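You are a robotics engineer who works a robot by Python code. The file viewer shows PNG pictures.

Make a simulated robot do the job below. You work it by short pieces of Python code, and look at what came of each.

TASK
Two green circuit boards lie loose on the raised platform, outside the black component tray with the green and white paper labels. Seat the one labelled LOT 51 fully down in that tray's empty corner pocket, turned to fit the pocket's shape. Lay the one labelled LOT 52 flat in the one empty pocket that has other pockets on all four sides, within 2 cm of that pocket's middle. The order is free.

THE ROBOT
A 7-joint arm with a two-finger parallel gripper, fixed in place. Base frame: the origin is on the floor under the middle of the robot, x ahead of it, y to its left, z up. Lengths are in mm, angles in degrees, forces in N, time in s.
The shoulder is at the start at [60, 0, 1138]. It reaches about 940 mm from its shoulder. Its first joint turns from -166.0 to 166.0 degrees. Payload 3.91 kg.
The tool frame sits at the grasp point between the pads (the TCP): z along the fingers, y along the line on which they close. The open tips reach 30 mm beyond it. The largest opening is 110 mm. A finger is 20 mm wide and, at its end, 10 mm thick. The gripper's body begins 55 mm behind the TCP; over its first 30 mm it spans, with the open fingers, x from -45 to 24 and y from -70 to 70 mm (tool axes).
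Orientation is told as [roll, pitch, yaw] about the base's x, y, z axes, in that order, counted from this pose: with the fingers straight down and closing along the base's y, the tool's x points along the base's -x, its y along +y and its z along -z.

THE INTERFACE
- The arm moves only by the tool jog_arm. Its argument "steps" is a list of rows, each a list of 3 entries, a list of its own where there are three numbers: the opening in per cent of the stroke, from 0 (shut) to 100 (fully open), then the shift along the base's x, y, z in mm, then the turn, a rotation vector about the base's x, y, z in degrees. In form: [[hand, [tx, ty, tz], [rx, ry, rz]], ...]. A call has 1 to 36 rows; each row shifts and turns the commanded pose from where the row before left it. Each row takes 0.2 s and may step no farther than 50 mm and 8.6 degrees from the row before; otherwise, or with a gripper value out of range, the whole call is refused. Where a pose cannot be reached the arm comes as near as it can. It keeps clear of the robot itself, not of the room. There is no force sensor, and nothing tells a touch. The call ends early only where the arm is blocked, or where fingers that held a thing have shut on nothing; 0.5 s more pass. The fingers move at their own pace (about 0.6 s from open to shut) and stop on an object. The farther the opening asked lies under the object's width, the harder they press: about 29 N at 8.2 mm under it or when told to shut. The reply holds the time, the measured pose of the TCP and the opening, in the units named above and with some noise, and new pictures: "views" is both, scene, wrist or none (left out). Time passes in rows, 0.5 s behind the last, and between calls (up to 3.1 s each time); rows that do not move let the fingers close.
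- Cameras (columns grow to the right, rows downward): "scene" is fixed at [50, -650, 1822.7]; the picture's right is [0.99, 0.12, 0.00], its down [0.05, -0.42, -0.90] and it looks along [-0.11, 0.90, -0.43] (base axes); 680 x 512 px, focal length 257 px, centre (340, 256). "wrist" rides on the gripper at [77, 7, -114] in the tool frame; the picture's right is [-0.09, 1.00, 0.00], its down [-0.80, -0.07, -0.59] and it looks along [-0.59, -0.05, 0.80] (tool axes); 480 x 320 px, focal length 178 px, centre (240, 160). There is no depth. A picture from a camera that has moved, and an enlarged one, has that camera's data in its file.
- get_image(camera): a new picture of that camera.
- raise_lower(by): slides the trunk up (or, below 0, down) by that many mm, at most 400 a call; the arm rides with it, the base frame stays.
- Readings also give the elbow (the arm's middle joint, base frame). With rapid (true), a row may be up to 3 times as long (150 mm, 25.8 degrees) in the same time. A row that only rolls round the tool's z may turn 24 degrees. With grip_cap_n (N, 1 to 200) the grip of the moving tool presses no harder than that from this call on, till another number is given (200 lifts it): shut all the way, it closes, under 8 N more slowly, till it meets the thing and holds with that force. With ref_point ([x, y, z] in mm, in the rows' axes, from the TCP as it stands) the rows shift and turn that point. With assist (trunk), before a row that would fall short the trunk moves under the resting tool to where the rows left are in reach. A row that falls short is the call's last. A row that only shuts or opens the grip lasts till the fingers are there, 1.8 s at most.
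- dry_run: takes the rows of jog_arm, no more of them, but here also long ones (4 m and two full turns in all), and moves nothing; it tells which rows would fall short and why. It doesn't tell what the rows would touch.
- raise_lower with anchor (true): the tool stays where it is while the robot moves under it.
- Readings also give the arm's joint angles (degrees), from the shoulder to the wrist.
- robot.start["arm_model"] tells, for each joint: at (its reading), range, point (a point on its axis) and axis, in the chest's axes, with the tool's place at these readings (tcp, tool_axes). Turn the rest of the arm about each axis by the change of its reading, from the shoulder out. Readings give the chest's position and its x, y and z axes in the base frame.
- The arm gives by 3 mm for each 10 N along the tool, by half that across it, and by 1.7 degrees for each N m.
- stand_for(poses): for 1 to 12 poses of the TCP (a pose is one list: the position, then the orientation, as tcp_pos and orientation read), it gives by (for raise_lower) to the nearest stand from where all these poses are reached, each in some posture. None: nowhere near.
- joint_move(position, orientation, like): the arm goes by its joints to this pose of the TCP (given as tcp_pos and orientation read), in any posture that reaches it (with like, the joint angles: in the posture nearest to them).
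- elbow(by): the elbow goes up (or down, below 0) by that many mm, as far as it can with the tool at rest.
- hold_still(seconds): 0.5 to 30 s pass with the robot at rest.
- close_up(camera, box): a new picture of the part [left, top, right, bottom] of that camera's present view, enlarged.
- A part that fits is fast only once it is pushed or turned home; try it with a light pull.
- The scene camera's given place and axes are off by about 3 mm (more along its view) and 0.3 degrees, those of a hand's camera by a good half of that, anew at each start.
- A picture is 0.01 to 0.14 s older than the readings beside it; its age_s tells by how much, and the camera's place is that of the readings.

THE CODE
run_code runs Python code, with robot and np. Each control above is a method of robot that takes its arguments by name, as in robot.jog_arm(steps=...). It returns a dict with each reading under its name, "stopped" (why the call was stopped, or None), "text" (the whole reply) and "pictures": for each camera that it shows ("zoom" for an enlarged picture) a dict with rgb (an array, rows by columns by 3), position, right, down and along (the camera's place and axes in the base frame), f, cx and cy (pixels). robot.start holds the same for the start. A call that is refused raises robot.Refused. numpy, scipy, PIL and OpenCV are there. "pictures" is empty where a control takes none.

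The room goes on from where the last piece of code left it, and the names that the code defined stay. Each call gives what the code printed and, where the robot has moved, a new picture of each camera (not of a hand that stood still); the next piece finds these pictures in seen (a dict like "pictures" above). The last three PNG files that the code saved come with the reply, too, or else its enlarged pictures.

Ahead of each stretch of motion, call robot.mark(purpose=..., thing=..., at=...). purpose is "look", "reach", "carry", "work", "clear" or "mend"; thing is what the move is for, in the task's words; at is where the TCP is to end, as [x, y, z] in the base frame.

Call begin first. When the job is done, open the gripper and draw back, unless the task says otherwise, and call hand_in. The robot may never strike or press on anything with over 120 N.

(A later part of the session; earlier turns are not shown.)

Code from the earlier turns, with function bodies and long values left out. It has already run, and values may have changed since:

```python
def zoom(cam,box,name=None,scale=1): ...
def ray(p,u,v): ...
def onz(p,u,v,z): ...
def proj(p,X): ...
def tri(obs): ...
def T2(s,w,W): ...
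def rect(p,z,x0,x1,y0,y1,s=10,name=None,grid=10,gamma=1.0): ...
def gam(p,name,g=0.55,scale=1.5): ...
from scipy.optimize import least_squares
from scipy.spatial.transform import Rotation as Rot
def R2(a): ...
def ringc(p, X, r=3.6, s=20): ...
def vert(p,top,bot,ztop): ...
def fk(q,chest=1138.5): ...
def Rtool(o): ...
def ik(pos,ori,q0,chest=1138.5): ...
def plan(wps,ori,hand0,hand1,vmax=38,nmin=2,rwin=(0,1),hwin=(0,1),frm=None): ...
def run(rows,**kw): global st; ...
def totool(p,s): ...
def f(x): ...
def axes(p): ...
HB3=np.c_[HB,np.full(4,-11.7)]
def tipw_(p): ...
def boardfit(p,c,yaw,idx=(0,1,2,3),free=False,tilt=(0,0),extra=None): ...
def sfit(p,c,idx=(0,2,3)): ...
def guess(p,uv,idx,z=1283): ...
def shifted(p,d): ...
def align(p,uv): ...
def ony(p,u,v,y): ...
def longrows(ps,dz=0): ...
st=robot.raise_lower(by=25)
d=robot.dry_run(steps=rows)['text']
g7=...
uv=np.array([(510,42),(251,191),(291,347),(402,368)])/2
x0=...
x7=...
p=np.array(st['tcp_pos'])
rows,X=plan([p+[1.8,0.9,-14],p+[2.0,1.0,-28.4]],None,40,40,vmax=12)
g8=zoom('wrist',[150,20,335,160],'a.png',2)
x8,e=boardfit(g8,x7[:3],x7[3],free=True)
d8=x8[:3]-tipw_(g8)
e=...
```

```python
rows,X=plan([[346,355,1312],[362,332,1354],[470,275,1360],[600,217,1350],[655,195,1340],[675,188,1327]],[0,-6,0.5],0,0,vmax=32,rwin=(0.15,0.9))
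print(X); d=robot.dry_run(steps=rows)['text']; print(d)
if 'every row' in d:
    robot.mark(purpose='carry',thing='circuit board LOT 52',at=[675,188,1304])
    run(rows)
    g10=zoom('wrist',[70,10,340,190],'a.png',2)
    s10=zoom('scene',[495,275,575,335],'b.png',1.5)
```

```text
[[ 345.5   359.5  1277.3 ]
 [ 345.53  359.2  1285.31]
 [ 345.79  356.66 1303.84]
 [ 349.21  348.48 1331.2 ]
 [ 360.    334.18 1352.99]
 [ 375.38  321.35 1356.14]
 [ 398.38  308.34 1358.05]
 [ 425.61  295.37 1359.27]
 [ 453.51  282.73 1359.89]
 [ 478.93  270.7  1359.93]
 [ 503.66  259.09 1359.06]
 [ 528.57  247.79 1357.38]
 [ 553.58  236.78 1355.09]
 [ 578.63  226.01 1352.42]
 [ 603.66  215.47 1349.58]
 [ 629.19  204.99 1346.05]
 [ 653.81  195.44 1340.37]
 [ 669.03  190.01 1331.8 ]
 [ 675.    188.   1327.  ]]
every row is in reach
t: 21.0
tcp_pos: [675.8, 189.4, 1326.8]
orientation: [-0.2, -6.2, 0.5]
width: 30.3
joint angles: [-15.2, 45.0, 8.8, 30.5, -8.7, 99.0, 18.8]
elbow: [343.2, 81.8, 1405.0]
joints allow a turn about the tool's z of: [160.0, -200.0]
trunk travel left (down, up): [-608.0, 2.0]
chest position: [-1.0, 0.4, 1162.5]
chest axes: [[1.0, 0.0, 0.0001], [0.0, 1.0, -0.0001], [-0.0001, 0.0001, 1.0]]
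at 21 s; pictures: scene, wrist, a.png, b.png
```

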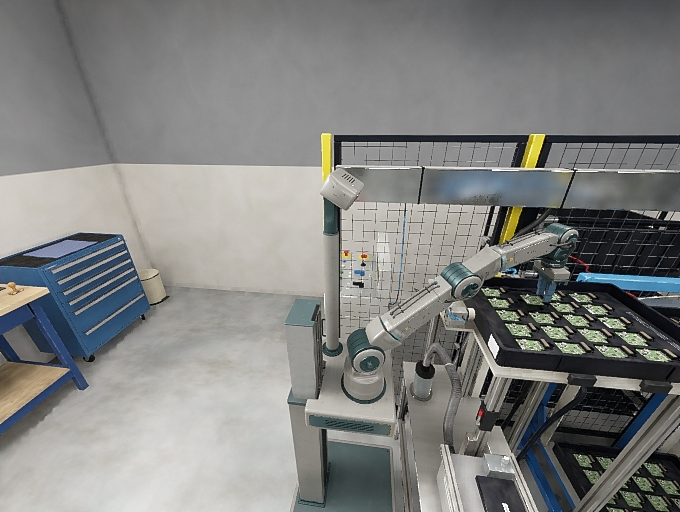

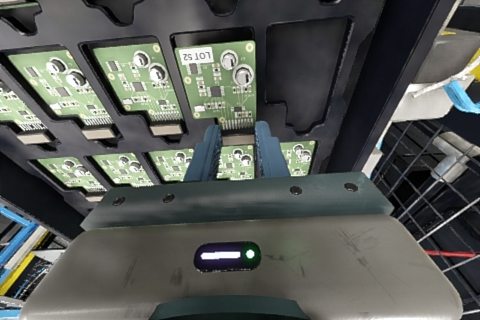

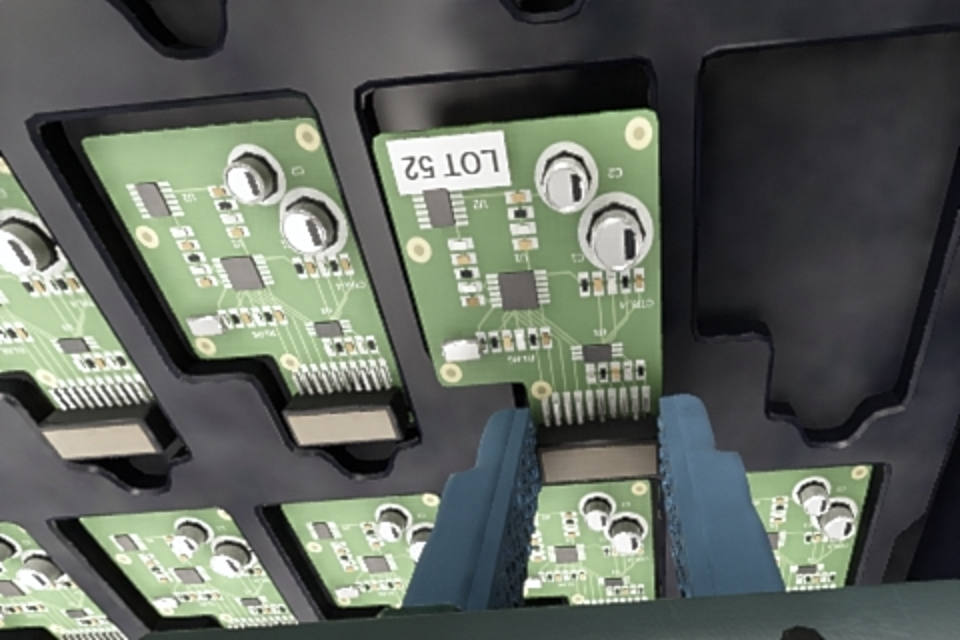

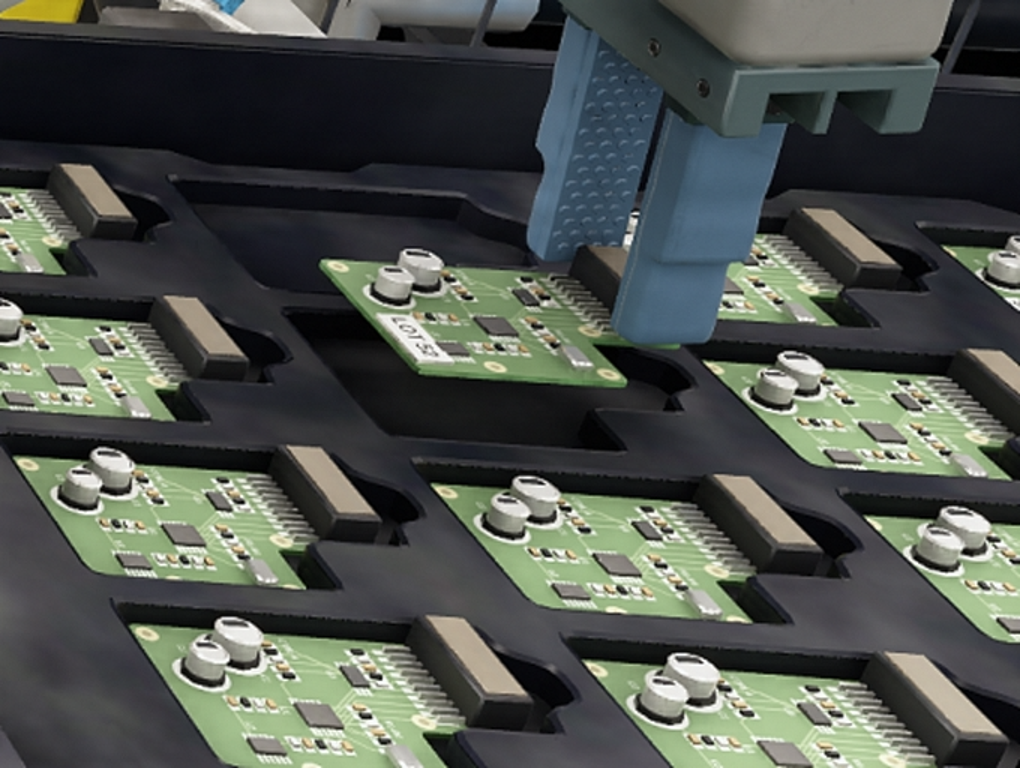

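```python
xh,e=boardfit(g10,tipw_(g10)+[3.3,0,5.6],0,free=True); print('held',xh,e,xh[:3]-tipw_(g10))
x0=guess(g10,np.array([(307,136),(147,238),(205,348),(290,362)])/2,[0,1,2,3])
for fr in (True,False):
    xm,e=boardfit(g10,x0[:3],x0[3],free=fr); print('n',xm,e)
rect(g10,xm[2]-5.3,590,720,70,290,5,'a.png',gamma=0.5)
```

```text
held [ 680.57  189.94 1304.08   -0.34   -1.46    0.18] 0.07410950461141397 [3.31 0.1  5.21]
n [ 679.99  117.02 1280.22   -0.31   -0.13    0.16] 0.04374938209704737
n [ 679.95  116.99 1280.35   -0.3     0.      0.  ] 0.08201004105939091
at 21 s; pictures: a.png
```

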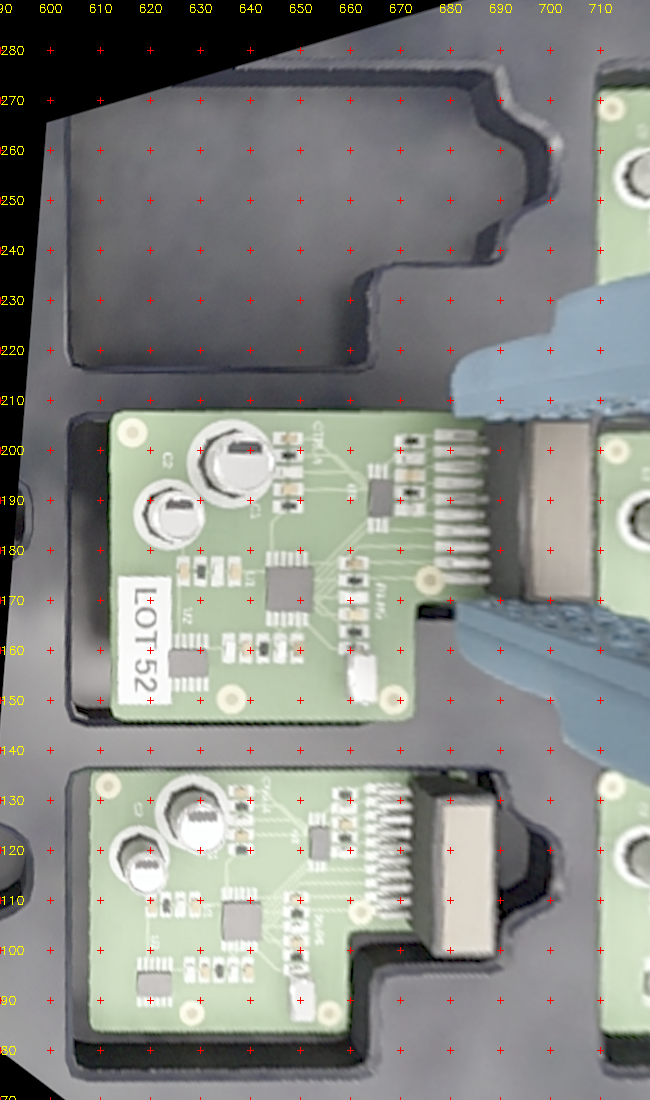

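```python
p=np.array(st['tcp_pos'])
rows,X=plan([p+[-1.4,-2.8,-7],p+[-1.5,-3.0,-13],p+[-1.5,-3.0,-22.4]],None,0,0,vmax=7)
rows[0][2]=[0,0,0.3]
robot.mark(purpose='carry',thing='circuit board LOT 52',at=[float(a) for a in X[-1]])
run(rows)
g11=zoom('wrist',[70,10,340,190],'a.png',2)
xh11,e=boardfit(g11,tipw_(g11)+[3.3,0,5.2],0,free=True); print('held',xh11,e,xh11[:3]-tipw_(g11))
xm11,e=boardfit(g11,xm[:3],0,free=True); print('n',xm11,e)
rect(g11,xm11[2]-5.3,590,720,125,230,8,'b.png',gamma=0.5)
s11=zoom('scene',[495,275,575,335],'c.png',1.5)
```

```text
t: 22.4
tcp_pos: [673.8, 187.2, 1305.0]
orientation: [-0.2, -6.2, 0.5]
width: 30.3
joint angles: [-14.2, 41.7, 8.9, 40.4, -8.2, 92.4, 19.3]
elbow: [333.5, 71.7, 1422.0]
joints allow a turn about the tool's z of: [160.0, -200.0]
trunk travel left (down, up): [-608.0, 2.0]
chest position: [-0.8, 0.4, 1162.5]
chest axes: [[1.0, 0.0, -0.0001], [0.0, 1.0, -0.0001], [0.0001, 0.0001, 1.0]]
held [ 679.3   186.21 1283.36   -0.36   -1.24    0.04] 0.09489892045127135 [3.39 0.03 5.08]
n [ 679.75  116.46 1281.63   -0.36    0.05    0.12] 0.14189182524586386
at 22 s; pictures: scene, wrist, a.png, b.png, c.png
```

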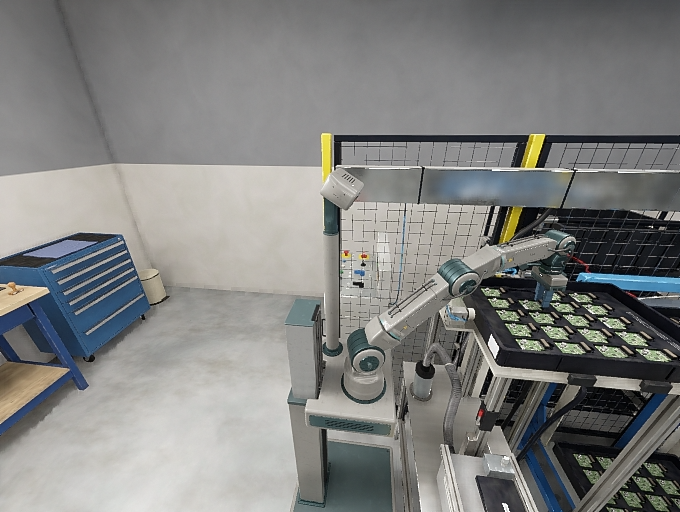

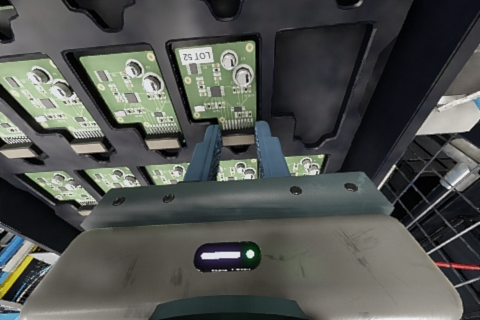

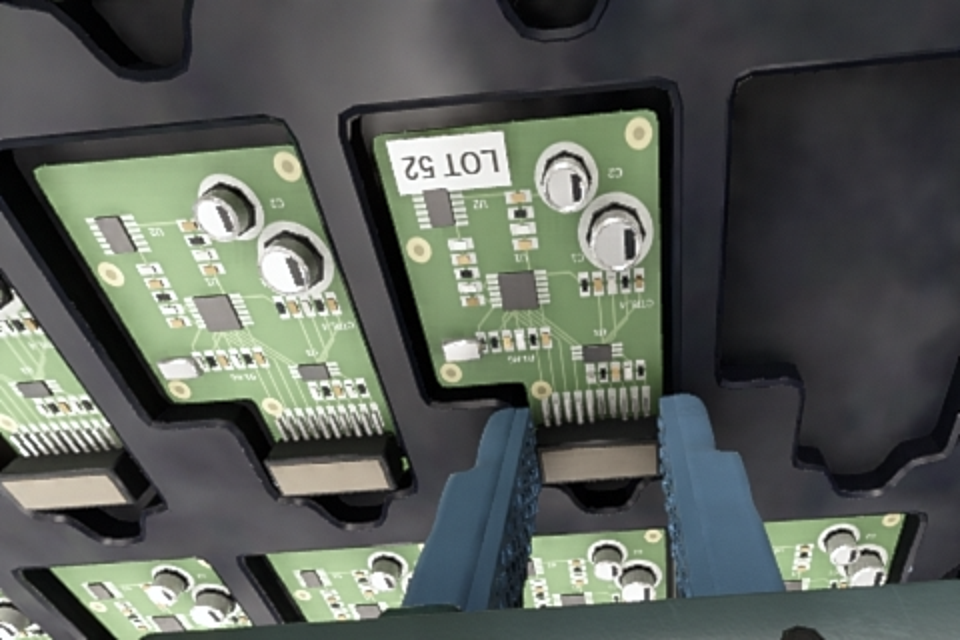

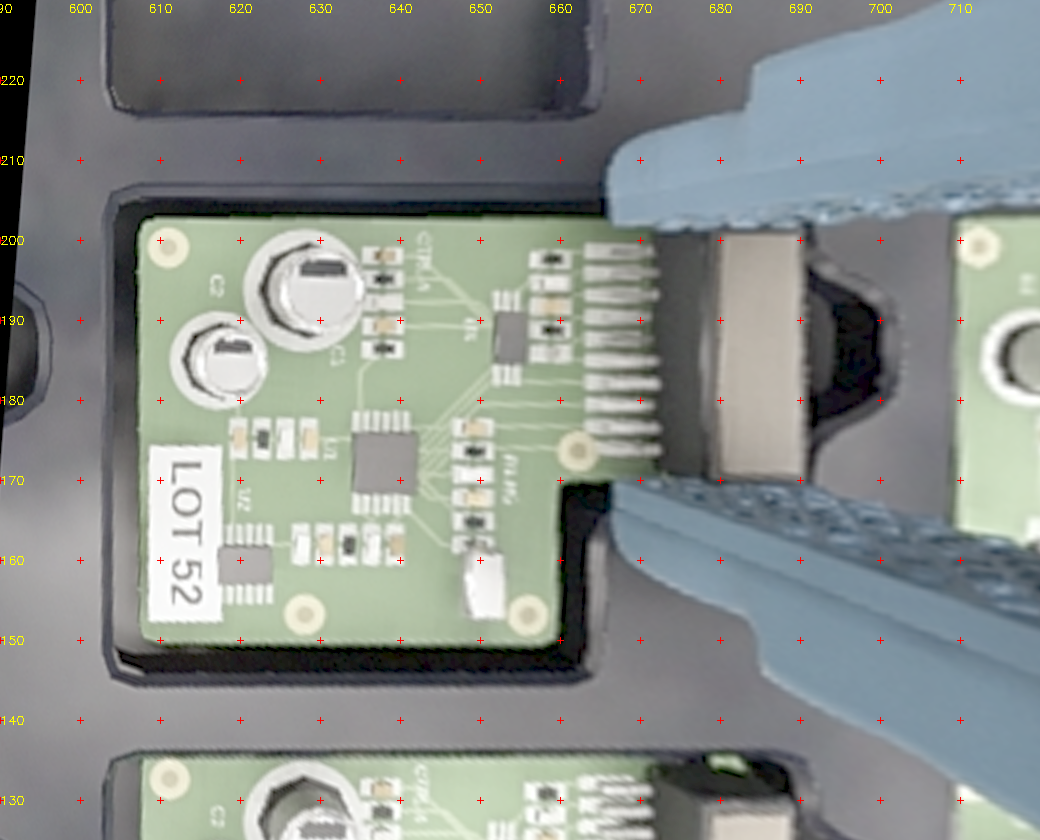

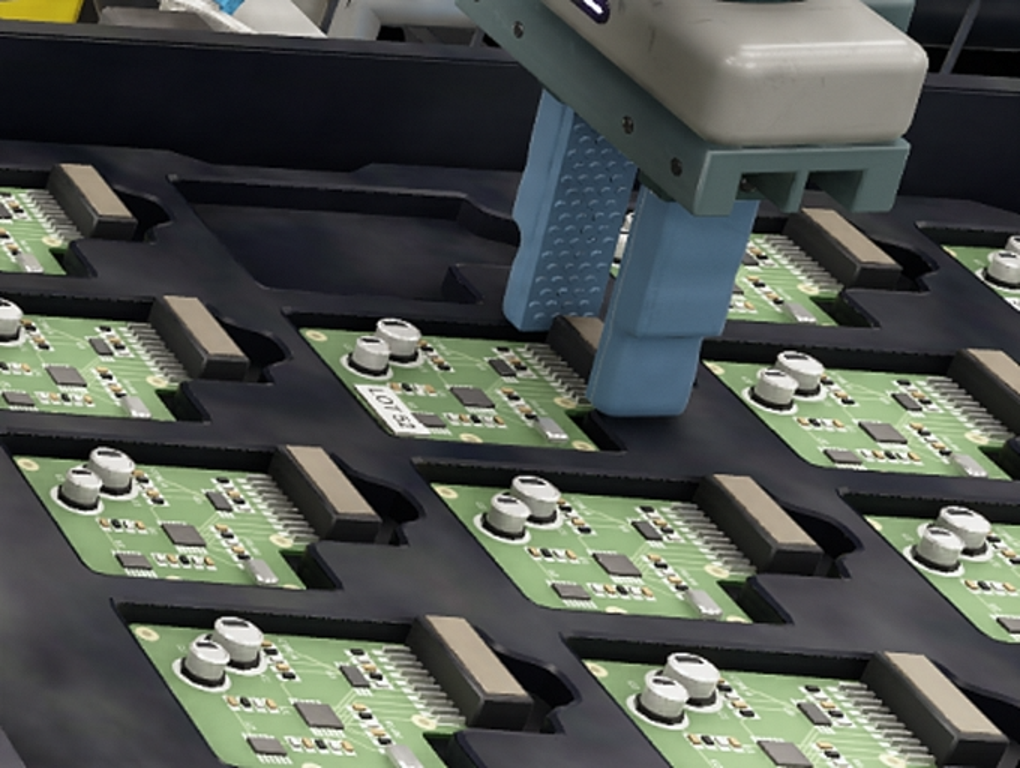

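```python
robot.mark(purpose='clear',thing='circuit board LOT 52',at=[674,187,1304])
run([[0,[0,0,-0.8],[0,0,0]],[40,[0,0,0],[0,0,0]]])
g12=zoom('wrist',[70,10,340,190],'a.png',2)
xh12,e=boardfit(g12,xh11[:3]-[0,0,1.5],0,free=True); print('52',xh12,e)
xm12,e=boardfit(g12,xm11[:3],0,free=True); print('n',xm12,e)
```

```text
t: 23.0
tcp_pos: [673.5, 187.0, 1305.0]
orientation: [0.0, -6.3, 0.6]
width: 44.1
joint angles: [-14.1, 41.6, 9.0, 40.6, -8.1, 92.3, 19.3]
elbow: [328.6, 73.0, 1422.3]
joints allow a turn about the tool's z of: [160.0, -200.0]
trunk travel left (down, up): [-608.0, 2.0]
chest position: [-1.0, 0.3, 1162.5]
chest axes: [[1.0, -0.0001, 0.0001], [0.0001, 1.0, 0.0], [-0.0001, 0.0, 1.0]]
52 [ 679.29  185.97 1281.38   -0.32    0.21    0.06] 0.2173733317783899
n [ 679.88  116.6  1281.66   -0.29    0.04    0.11] 0.05280925704744277
at 23 s; pictures: scene, wrist, a.png
```

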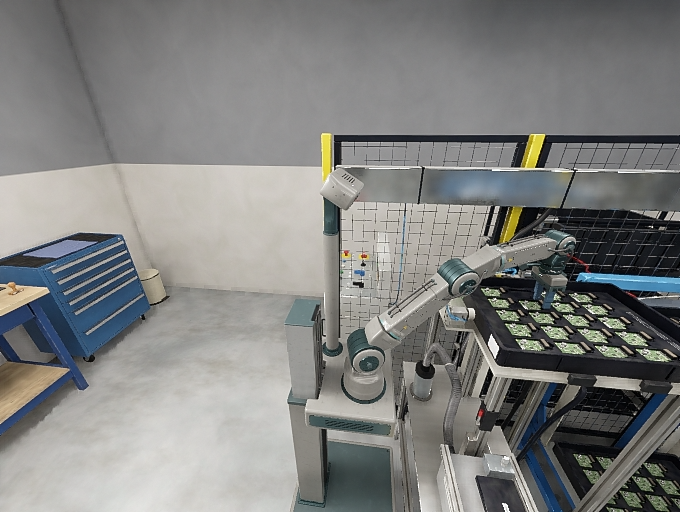

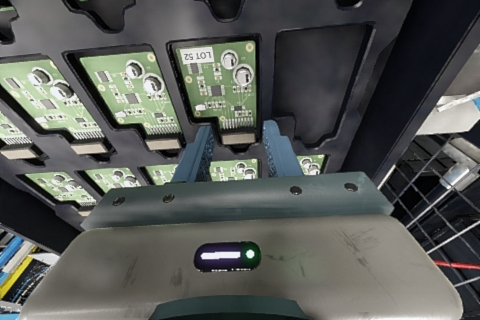

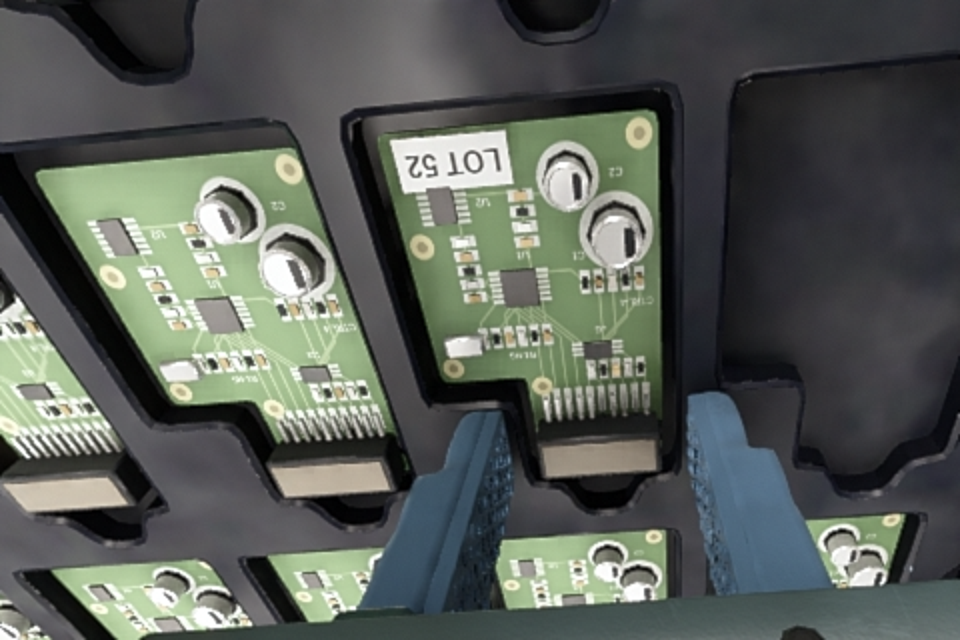

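```python
rows,X=plan([[670,187,1325],[635,180,1370],[560,165,1430]],None,40,100,vmax=36,hwin=(0.25,0.9))
d=robot.dry_run(steps=rows)['text']; print(d)
if 'every row' in d:
    robot.mark(purpose='clear',thing='circuit board LOT 52',at=[560,165,1430])
    run(rows)
    zoom('scene',[420,240,680,400],'a.png',1.5)
    sZ=zoom('scene',[490,290,580,358],'b.png',1.5)
    gZ=zoom('wrist',[50,40,350,200],'c.png',2)
```

```text
every row is in reach
t: 25.0
tcp_pos: [559.5, 164.7, 1428.9]
orientation: [-0.1, -6.4, 0.6]
width: 109.9
joint angles: [-13.7, 22.4, 9.4, 51.8, -6.1, 100.2, 20.3]
elbow: [233.6, 48.9, 1501.4]
joints allow a turn about the tool's z of: [160.0, -200.0]
trunk travel left (down, up): [-608.0, 2.0]
chest position: [-1.0, 0.4, 1162.5]
chest axes: [[1.0, 0.0, 0.0001], [0.0, 1.0, -0.0001], [-0.0001, 0.0001, 1.0]]
at 25 s; pictures: scene, wrist, a.png, b.png, c.png
```

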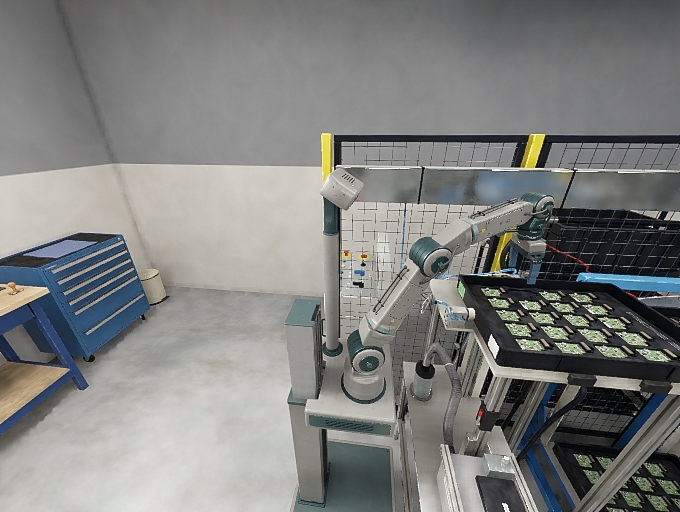

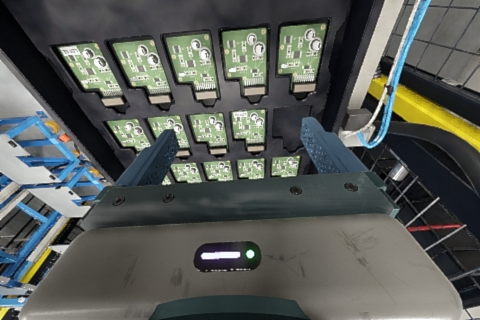

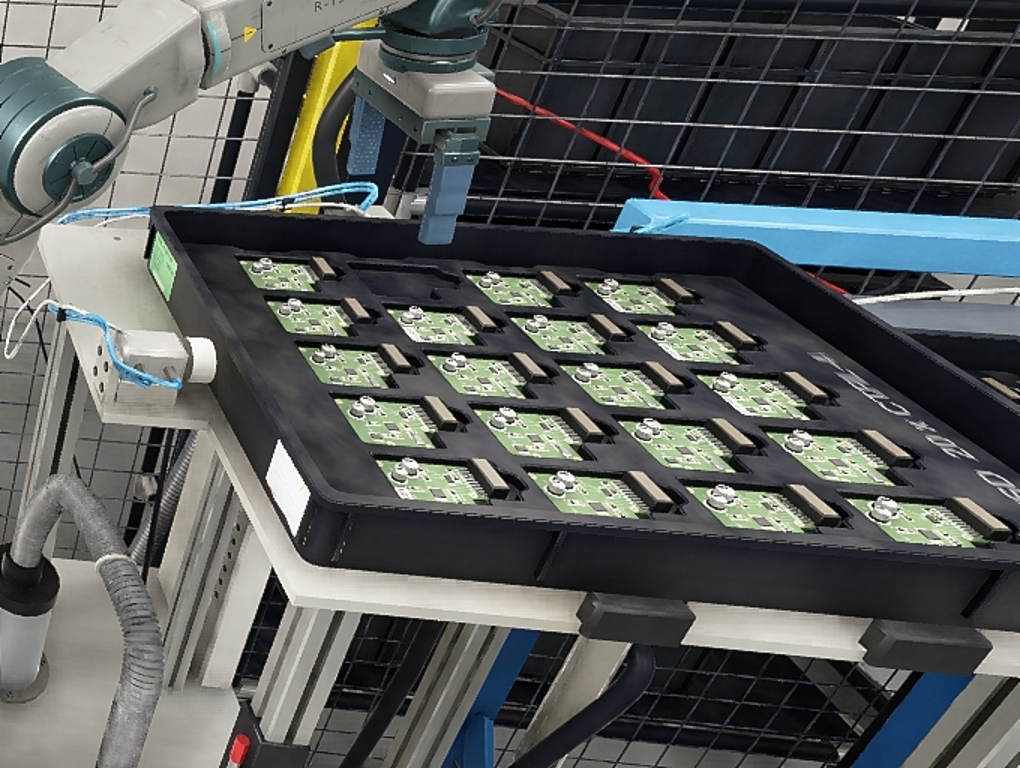

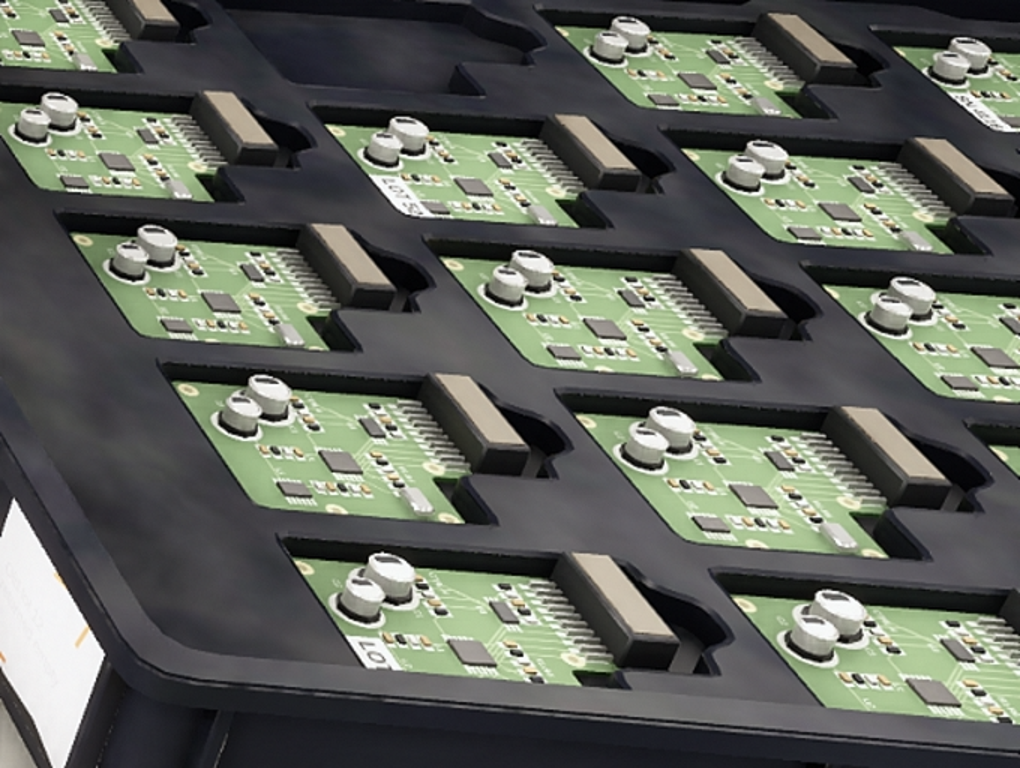

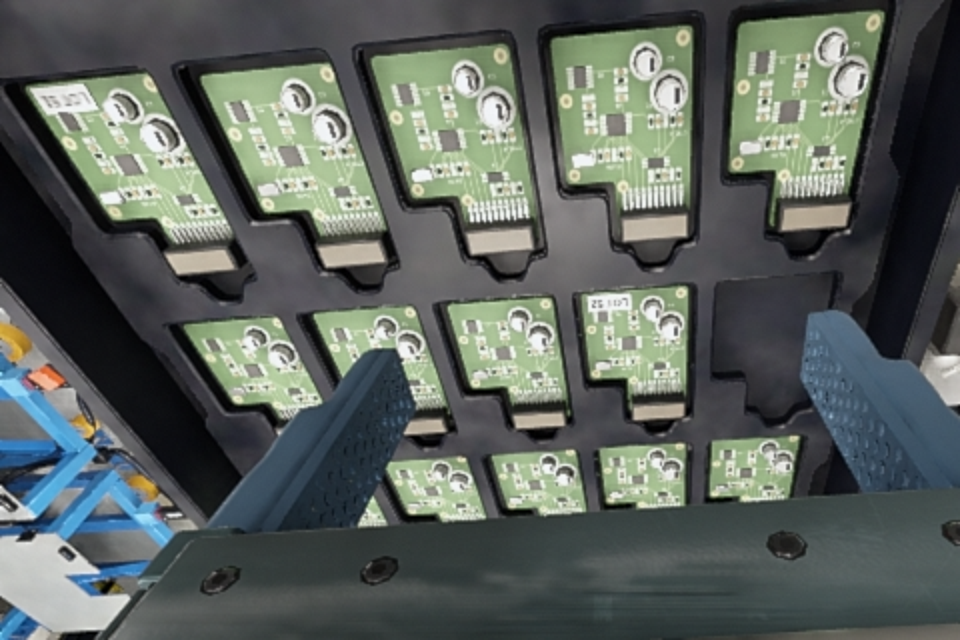

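Request:
hand_in()

```text
Handed in.
```

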